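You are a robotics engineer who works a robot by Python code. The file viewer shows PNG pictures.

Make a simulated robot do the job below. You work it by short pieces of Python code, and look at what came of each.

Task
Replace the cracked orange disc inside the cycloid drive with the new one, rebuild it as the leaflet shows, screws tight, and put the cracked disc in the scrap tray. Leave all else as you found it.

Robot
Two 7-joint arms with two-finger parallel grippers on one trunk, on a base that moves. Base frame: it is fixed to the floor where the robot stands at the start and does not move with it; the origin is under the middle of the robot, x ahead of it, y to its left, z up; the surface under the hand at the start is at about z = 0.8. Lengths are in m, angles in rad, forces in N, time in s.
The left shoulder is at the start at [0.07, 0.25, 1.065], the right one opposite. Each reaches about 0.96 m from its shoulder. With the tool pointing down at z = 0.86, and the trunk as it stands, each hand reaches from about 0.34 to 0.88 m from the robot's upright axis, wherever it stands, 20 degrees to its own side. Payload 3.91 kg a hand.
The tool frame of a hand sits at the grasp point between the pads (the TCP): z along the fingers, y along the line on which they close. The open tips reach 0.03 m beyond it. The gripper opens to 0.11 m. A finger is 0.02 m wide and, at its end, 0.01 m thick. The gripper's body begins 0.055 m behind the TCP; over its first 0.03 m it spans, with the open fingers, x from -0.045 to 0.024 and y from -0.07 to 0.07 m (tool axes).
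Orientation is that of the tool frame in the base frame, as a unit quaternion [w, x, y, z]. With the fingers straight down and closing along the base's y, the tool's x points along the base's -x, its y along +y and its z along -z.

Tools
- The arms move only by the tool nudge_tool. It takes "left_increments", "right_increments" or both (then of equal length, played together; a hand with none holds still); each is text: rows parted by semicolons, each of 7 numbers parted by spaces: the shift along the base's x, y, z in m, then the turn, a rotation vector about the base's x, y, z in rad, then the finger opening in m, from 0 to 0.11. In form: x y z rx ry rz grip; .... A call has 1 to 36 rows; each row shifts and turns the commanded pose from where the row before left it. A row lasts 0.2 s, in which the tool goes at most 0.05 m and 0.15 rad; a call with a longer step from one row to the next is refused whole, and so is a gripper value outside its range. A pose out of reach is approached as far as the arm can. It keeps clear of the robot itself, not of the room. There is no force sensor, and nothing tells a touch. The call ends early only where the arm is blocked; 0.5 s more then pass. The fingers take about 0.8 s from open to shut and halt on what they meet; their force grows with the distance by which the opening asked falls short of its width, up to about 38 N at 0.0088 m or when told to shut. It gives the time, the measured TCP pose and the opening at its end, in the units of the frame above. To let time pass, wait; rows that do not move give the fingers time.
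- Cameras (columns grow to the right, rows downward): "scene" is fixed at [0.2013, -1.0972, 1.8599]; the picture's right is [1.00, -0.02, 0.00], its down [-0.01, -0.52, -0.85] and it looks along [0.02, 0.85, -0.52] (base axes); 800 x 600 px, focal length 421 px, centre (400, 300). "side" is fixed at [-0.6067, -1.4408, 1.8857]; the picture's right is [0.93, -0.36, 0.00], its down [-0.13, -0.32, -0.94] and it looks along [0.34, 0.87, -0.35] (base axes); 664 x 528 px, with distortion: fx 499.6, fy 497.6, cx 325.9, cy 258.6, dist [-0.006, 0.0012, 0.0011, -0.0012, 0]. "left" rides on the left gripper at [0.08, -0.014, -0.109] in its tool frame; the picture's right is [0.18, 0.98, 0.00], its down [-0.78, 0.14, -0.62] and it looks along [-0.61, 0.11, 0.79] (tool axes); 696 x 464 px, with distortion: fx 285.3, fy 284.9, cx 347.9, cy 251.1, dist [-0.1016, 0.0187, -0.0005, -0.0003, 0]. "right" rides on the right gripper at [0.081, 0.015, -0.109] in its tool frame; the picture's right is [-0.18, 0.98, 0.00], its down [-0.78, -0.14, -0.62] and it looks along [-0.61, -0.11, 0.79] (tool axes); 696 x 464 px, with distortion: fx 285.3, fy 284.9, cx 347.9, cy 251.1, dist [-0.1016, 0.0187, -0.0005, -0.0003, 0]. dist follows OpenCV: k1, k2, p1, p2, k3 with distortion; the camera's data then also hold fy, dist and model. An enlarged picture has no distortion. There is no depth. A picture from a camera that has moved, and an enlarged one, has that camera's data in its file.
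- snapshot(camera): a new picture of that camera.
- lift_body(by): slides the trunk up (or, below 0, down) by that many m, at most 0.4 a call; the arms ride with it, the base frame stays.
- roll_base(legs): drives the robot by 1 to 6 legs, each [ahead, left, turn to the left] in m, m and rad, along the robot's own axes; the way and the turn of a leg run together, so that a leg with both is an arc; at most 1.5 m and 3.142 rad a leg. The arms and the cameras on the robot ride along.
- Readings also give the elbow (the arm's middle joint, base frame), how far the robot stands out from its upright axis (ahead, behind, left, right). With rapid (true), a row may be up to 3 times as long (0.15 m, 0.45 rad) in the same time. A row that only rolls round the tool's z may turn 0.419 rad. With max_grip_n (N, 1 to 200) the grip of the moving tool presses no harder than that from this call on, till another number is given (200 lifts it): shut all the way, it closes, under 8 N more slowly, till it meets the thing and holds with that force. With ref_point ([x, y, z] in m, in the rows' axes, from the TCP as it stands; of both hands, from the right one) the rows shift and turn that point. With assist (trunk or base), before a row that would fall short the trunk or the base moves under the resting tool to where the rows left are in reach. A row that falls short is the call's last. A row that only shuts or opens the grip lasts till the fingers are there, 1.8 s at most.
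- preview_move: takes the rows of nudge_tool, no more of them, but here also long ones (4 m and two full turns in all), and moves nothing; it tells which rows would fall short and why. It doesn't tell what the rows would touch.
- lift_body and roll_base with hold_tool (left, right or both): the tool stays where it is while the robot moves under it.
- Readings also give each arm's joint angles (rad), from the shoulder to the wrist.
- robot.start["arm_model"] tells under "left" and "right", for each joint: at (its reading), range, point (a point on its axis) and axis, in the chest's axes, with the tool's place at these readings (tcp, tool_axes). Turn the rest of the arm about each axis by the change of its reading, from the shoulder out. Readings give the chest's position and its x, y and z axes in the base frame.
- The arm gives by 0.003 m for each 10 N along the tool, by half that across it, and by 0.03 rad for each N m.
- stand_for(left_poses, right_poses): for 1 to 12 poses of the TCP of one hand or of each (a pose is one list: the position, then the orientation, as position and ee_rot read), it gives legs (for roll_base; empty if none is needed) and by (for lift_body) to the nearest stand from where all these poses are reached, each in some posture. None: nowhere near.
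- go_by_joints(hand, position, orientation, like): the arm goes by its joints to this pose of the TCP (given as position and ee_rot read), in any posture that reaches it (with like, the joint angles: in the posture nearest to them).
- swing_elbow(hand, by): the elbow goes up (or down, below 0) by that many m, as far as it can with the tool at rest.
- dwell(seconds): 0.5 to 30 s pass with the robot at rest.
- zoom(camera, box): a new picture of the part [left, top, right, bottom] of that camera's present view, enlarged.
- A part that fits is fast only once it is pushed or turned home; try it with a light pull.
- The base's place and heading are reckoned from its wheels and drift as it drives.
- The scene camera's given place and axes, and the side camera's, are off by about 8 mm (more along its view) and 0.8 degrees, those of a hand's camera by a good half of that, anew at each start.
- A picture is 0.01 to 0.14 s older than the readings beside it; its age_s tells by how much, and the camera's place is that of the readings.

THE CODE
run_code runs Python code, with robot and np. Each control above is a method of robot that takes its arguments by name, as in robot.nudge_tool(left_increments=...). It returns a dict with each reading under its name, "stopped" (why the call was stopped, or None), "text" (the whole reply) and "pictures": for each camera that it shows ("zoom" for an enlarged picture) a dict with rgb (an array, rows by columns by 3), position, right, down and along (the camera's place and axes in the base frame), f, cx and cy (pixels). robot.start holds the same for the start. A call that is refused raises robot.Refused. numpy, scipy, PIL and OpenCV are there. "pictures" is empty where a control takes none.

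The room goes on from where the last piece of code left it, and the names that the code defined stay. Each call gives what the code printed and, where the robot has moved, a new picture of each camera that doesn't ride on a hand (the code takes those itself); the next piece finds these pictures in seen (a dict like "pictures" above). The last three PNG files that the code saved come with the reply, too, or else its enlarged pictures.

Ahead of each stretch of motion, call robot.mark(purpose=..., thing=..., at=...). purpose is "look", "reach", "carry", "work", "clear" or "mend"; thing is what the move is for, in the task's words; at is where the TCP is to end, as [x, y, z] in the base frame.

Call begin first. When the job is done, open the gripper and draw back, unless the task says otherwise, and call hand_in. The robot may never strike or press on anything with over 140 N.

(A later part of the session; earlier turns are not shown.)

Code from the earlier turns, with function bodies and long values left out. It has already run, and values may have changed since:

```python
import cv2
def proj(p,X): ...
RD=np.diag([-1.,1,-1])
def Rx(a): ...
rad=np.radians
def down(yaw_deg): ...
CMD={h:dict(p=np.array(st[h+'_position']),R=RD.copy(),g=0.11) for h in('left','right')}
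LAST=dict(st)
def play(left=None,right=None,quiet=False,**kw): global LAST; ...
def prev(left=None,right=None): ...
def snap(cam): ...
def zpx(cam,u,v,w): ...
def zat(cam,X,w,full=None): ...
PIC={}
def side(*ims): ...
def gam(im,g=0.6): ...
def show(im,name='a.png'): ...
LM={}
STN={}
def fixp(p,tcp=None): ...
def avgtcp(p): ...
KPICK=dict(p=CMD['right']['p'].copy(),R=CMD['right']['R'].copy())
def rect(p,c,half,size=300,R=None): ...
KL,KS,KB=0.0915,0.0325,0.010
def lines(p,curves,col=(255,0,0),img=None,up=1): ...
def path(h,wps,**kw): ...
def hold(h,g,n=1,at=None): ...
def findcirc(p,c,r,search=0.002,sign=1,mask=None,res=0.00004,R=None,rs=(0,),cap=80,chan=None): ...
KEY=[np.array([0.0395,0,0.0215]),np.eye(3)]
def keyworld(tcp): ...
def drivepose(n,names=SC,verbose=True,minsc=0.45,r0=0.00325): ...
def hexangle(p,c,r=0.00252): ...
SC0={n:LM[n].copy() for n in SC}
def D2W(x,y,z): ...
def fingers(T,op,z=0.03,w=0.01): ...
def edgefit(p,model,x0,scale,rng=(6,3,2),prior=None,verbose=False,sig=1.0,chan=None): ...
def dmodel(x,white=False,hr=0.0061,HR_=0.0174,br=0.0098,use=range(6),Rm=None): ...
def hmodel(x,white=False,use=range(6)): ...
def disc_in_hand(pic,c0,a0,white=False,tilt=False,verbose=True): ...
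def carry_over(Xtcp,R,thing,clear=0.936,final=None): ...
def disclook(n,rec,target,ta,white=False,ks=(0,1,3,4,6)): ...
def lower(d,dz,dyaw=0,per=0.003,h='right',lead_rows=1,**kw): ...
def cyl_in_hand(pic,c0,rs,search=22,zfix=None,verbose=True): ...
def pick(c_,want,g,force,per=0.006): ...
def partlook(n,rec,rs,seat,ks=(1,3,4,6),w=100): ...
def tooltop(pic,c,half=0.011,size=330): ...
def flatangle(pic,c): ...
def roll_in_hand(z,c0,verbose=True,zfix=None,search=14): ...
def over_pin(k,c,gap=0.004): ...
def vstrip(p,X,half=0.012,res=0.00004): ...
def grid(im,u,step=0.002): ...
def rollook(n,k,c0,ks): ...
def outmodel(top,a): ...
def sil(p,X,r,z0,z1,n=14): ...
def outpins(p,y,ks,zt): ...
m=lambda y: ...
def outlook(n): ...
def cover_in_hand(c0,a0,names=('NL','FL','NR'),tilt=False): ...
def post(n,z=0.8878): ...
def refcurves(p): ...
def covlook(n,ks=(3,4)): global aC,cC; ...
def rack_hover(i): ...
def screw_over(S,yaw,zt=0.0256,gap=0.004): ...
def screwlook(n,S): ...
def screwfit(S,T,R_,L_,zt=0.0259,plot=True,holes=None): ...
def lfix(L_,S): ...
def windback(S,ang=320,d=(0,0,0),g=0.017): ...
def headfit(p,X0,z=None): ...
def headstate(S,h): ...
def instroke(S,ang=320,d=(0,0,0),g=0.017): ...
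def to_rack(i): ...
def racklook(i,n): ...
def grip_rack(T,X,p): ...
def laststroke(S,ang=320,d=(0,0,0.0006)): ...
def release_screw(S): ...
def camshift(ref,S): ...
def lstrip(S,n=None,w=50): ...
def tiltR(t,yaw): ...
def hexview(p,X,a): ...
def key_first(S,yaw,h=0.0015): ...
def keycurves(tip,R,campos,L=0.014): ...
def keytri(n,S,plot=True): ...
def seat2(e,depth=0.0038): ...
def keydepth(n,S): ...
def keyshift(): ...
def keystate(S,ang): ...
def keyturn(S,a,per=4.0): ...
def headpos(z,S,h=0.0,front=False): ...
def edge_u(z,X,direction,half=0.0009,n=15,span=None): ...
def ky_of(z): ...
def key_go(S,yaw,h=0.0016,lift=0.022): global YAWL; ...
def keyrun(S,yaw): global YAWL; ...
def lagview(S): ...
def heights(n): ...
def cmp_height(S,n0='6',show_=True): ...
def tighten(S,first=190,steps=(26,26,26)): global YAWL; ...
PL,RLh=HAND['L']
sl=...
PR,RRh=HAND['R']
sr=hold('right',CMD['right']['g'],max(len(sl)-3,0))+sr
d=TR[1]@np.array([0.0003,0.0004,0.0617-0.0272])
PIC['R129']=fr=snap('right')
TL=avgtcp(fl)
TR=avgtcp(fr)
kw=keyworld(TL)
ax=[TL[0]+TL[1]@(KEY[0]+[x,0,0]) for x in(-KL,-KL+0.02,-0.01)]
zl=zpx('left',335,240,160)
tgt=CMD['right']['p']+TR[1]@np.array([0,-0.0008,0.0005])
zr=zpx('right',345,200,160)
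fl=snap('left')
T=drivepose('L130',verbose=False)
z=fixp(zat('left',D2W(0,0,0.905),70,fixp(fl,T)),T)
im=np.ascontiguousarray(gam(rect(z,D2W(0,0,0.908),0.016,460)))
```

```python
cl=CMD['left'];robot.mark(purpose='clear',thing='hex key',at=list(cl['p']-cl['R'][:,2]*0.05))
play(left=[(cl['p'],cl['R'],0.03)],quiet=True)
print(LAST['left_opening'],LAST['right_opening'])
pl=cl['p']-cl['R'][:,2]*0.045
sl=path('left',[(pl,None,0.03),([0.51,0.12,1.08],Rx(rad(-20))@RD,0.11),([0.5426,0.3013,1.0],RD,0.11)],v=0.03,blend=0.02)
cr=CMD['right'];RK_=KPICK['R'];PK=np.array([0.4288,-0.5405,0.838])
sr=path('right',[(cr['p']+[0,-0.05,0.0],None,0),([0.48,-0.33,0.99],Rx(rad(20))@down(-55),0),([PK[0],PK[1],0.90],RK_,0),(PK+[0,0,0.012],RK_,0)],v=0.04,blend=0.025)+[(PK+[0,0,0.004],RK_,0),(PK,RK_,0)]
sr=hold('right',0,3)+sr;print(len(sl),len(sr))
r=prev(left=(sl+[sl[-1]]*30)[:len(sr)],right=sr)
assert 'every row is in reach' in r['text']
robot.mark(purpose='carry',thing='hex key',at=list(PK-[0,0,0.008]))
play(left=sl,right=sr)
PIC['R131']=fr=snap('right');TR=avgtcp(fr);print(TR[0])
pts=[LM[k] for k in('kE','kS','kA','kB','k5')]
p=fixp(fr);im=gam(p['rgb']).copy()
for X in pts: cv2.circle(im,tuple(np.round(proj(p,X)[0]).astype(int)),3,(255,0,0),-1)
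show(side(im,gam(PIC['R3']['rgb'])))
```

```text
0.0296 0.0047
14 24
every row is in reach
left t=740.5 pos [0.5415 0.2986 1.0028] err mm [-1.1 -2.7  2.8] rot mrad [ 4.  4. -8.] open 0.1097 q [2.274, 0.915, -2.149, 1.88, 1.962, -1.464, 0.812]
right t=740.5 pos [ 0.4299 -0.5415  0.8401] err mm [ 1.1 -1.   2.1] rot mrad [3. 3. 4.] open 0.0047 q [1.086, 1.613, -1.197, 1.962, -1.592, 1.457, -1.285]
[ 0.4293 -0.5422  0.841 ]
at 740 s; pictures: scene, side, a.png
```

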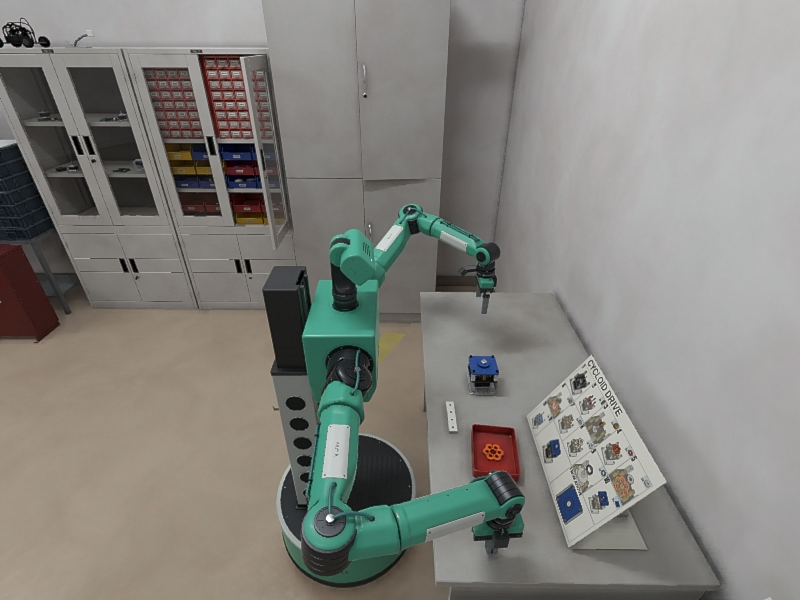

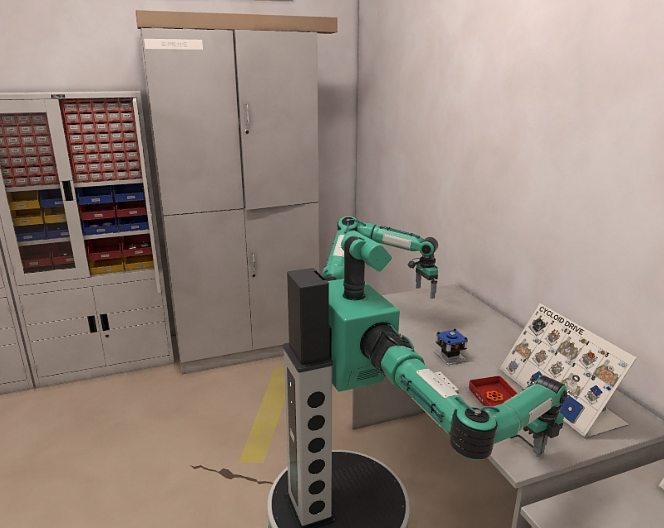

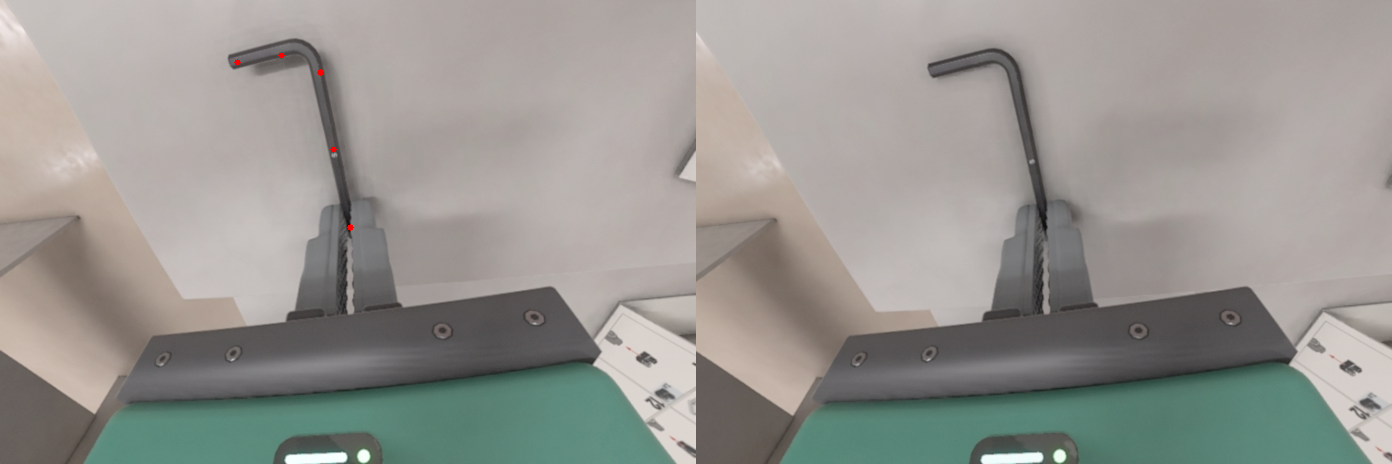

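```python
c=CMD['right'];P=c['p']
play(right=[(P-[0,0,z],RK_,0) for z in(0.004,0.007,0.0088,0.0095)])
robot.mark(purpose='clear',thing='hex key',at=[0.44,-0.50,0.98])
P=CMD['right']['p']
play(right=[(P,RK_,0.024)],quiet=True);za=snap('right')
s=path('right',[(P+[0,0,0.015],None,0.024)],v=0.008,ease=False)
s+=path('right',[(P+[0,0,0.06],None,0.11),([0.44,-0.50,0.98],RK_,0.11)],v=0.035,start=s[-1])
play(right=s)
fr=snap('right');p=fixp(fr);im=gam(p['rgb']).copy()
for X in pts: cv2.circle(im,tuple(np.round(proj(p,X)[0]).astype(int)),2,(255,0,0),-1)
fl=snap('left');zs=zpx('scene',500,430,260)
show(np.vstack([side(gam(za['rgb']),im),side(gam(fl['rgb']),cv2.resize(gam(zs['rgb']),(696,464)))]))
```

```text
right t=741.7 pos [ 0.4304 -0.5413  0.8328] err mm [ 1.6 -0.8  4.3] rot mrad [4. 2. 4.] open 0.0047 q [1.072, 1.609, -1.208, 1.958, -1.602, 1.436, -1.283]
right t=744.3 pos [ 0.4416 -0.5013  0.9838] err mm [ 1.6 -1.3  3.8] rot mrad [1. 4. 4.] open 0.1099 q [1.257, 1.499, -0.948, 1.976, -1.466, 1.864, -1.152]
at 744 s; pictures: scene, side, a.png
```

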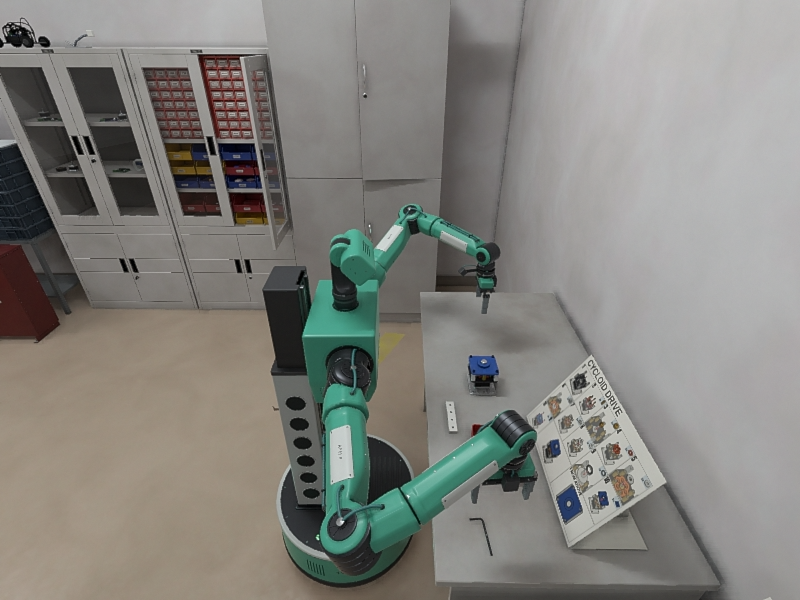

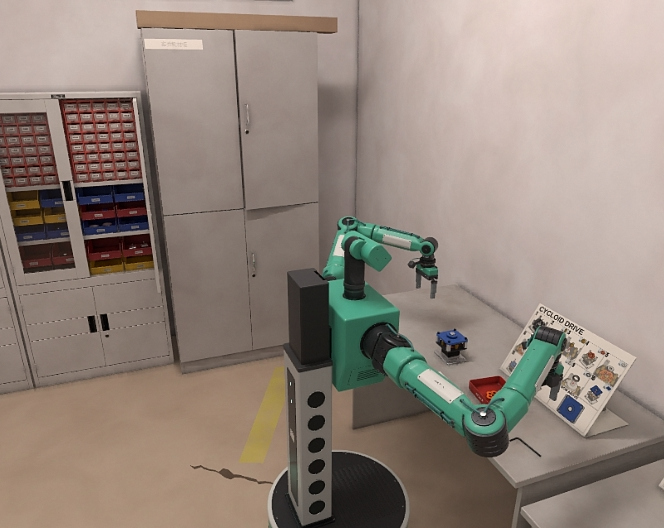

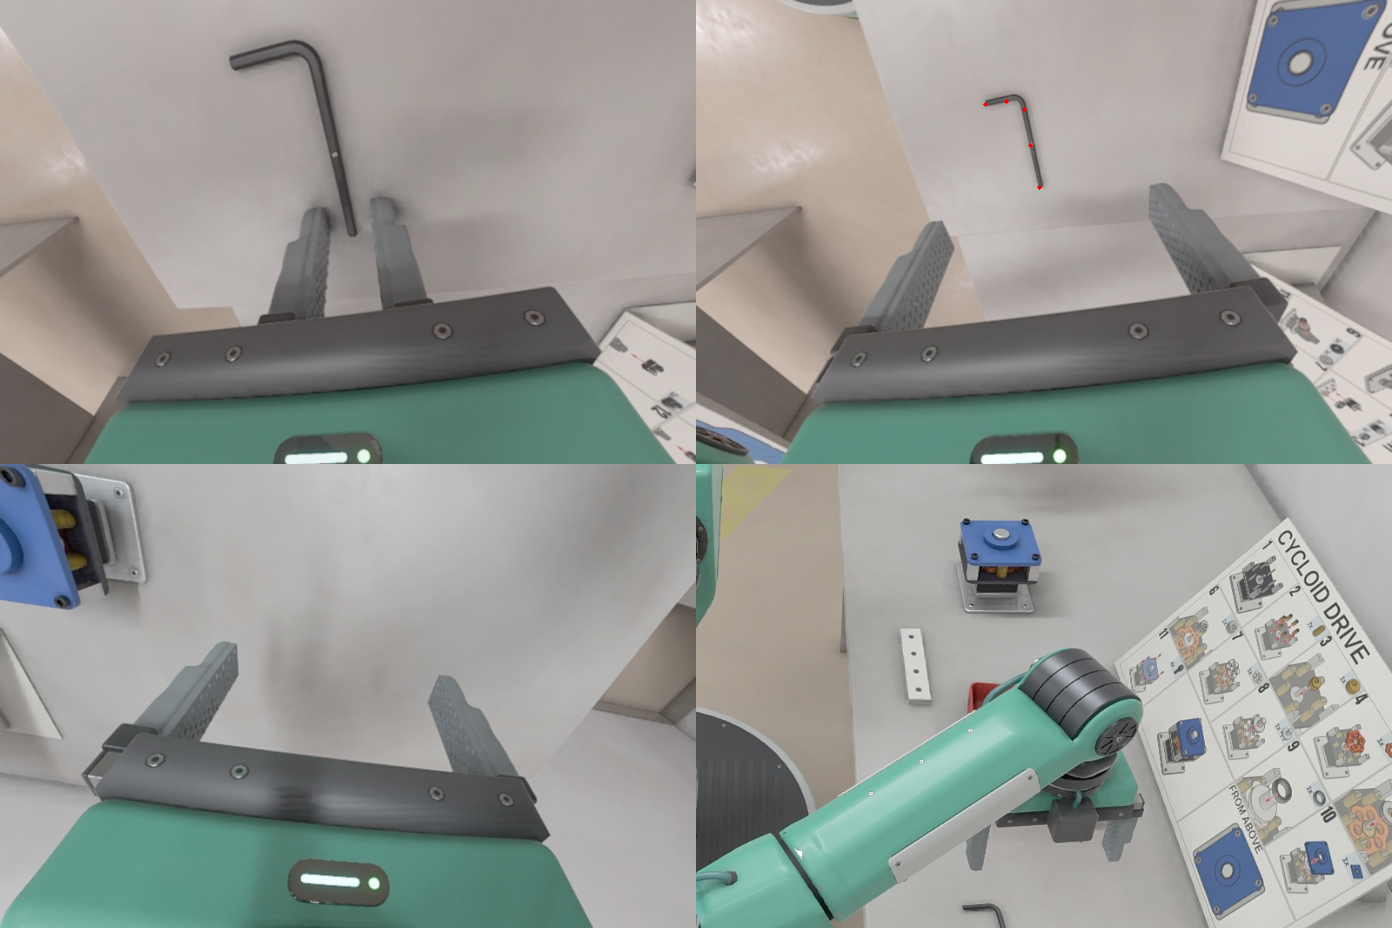

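```python
a=robot.start['pictures'];rows_=[]
for cam,box in (('scene',(400,280,700,590)),('side',(390,270,664,490))):
    now=snap(cam)['rgb'];ims=[cv2.resize(im[box[1]:box[3],box[0]:box[2]],(700,int(700*(box[3]-box[1])/(box[2]-box[0]))),interpolation=cv2.INTER_CUBIC) for im in(a[cam]['rgb'],now)]
    rows_.append(side(*ims))
show(np.vstack(rows_));print(LAST['text'][:400])
```

```text
t: 744.3
left_position: [0.5417, 0.2987, 1.0026]
left_ee_rot: [-0.002, 0.004, 1.0, 0.002]
left_opening: 0.1097
left_joint angles: [2.274, 0.915, -2.149, 1.88, 1.962, -1.464, 0.813]
left_elbow: [0.2719, 0.5563, 1.2265]
right_position: [0.4416, -0.5013, 0.9838]
right_ee_rot: [-0.002, 0.684, 0.73, -0.001]
right_opening: 0.1099
right_joint angles: [1.257, 1.499, -0.948, 1.976, -1.466, 1.864, -1.152]
r
at 744 s; pictures: a.png
```

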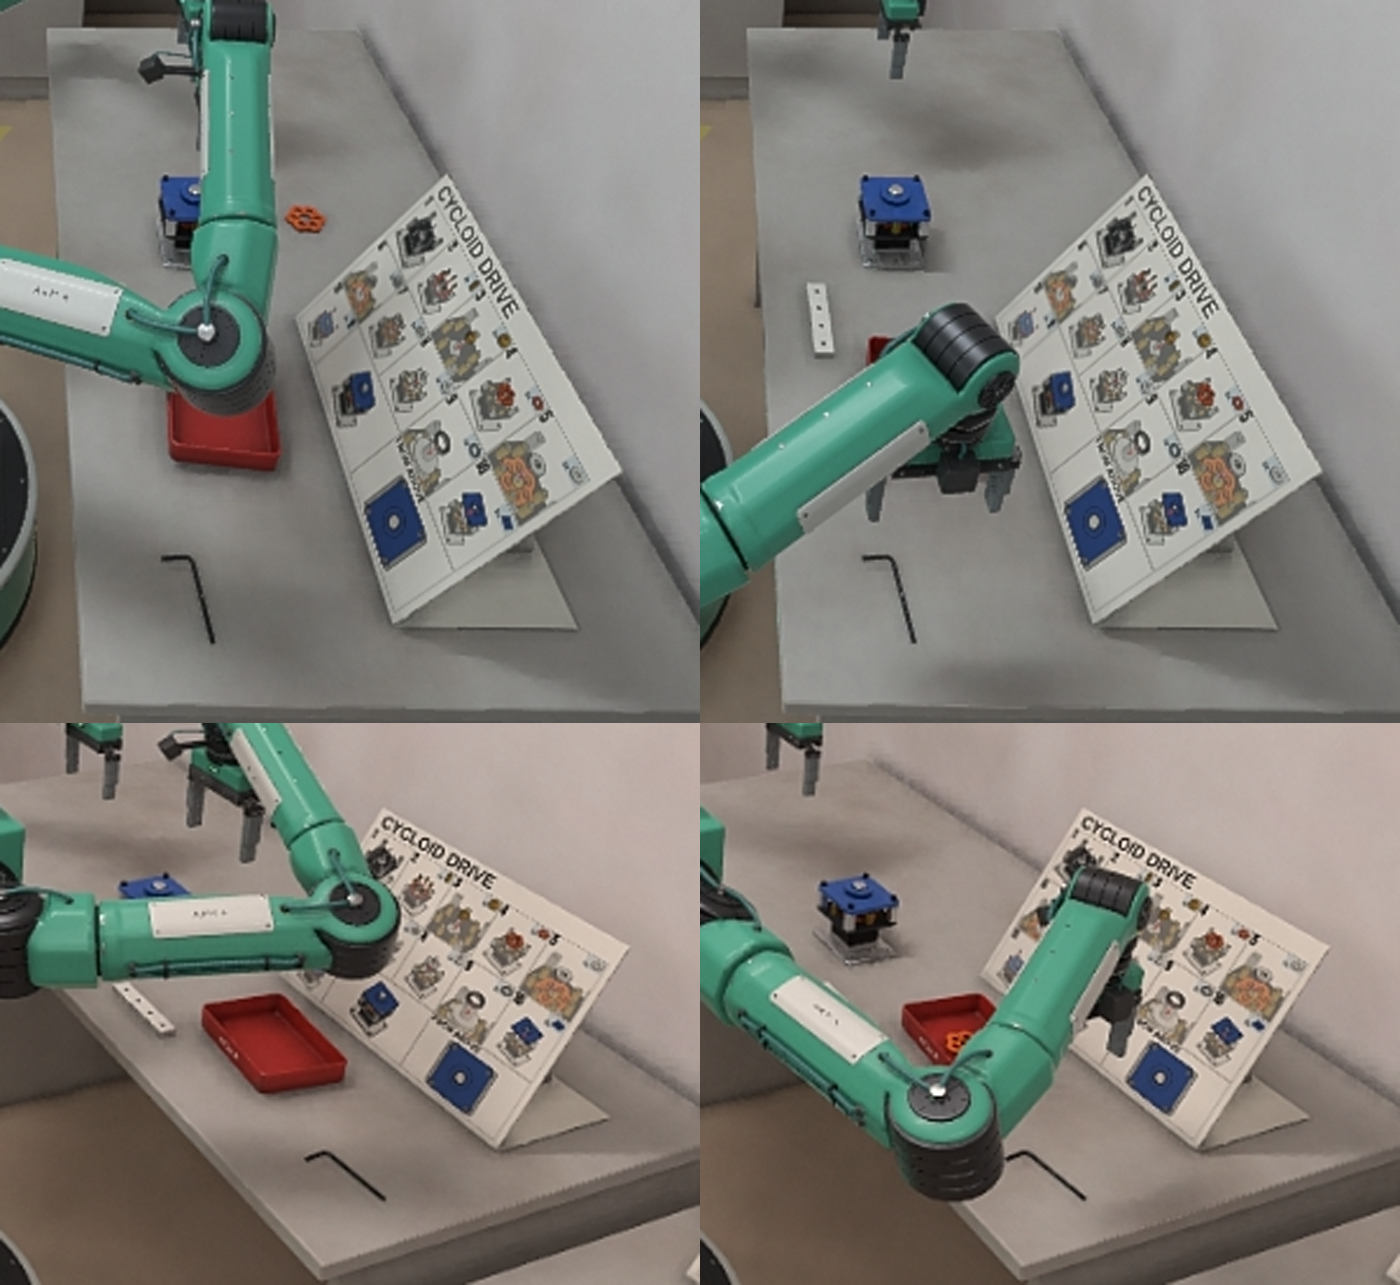

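Request:
hand_in()

```text
Handed in.
```

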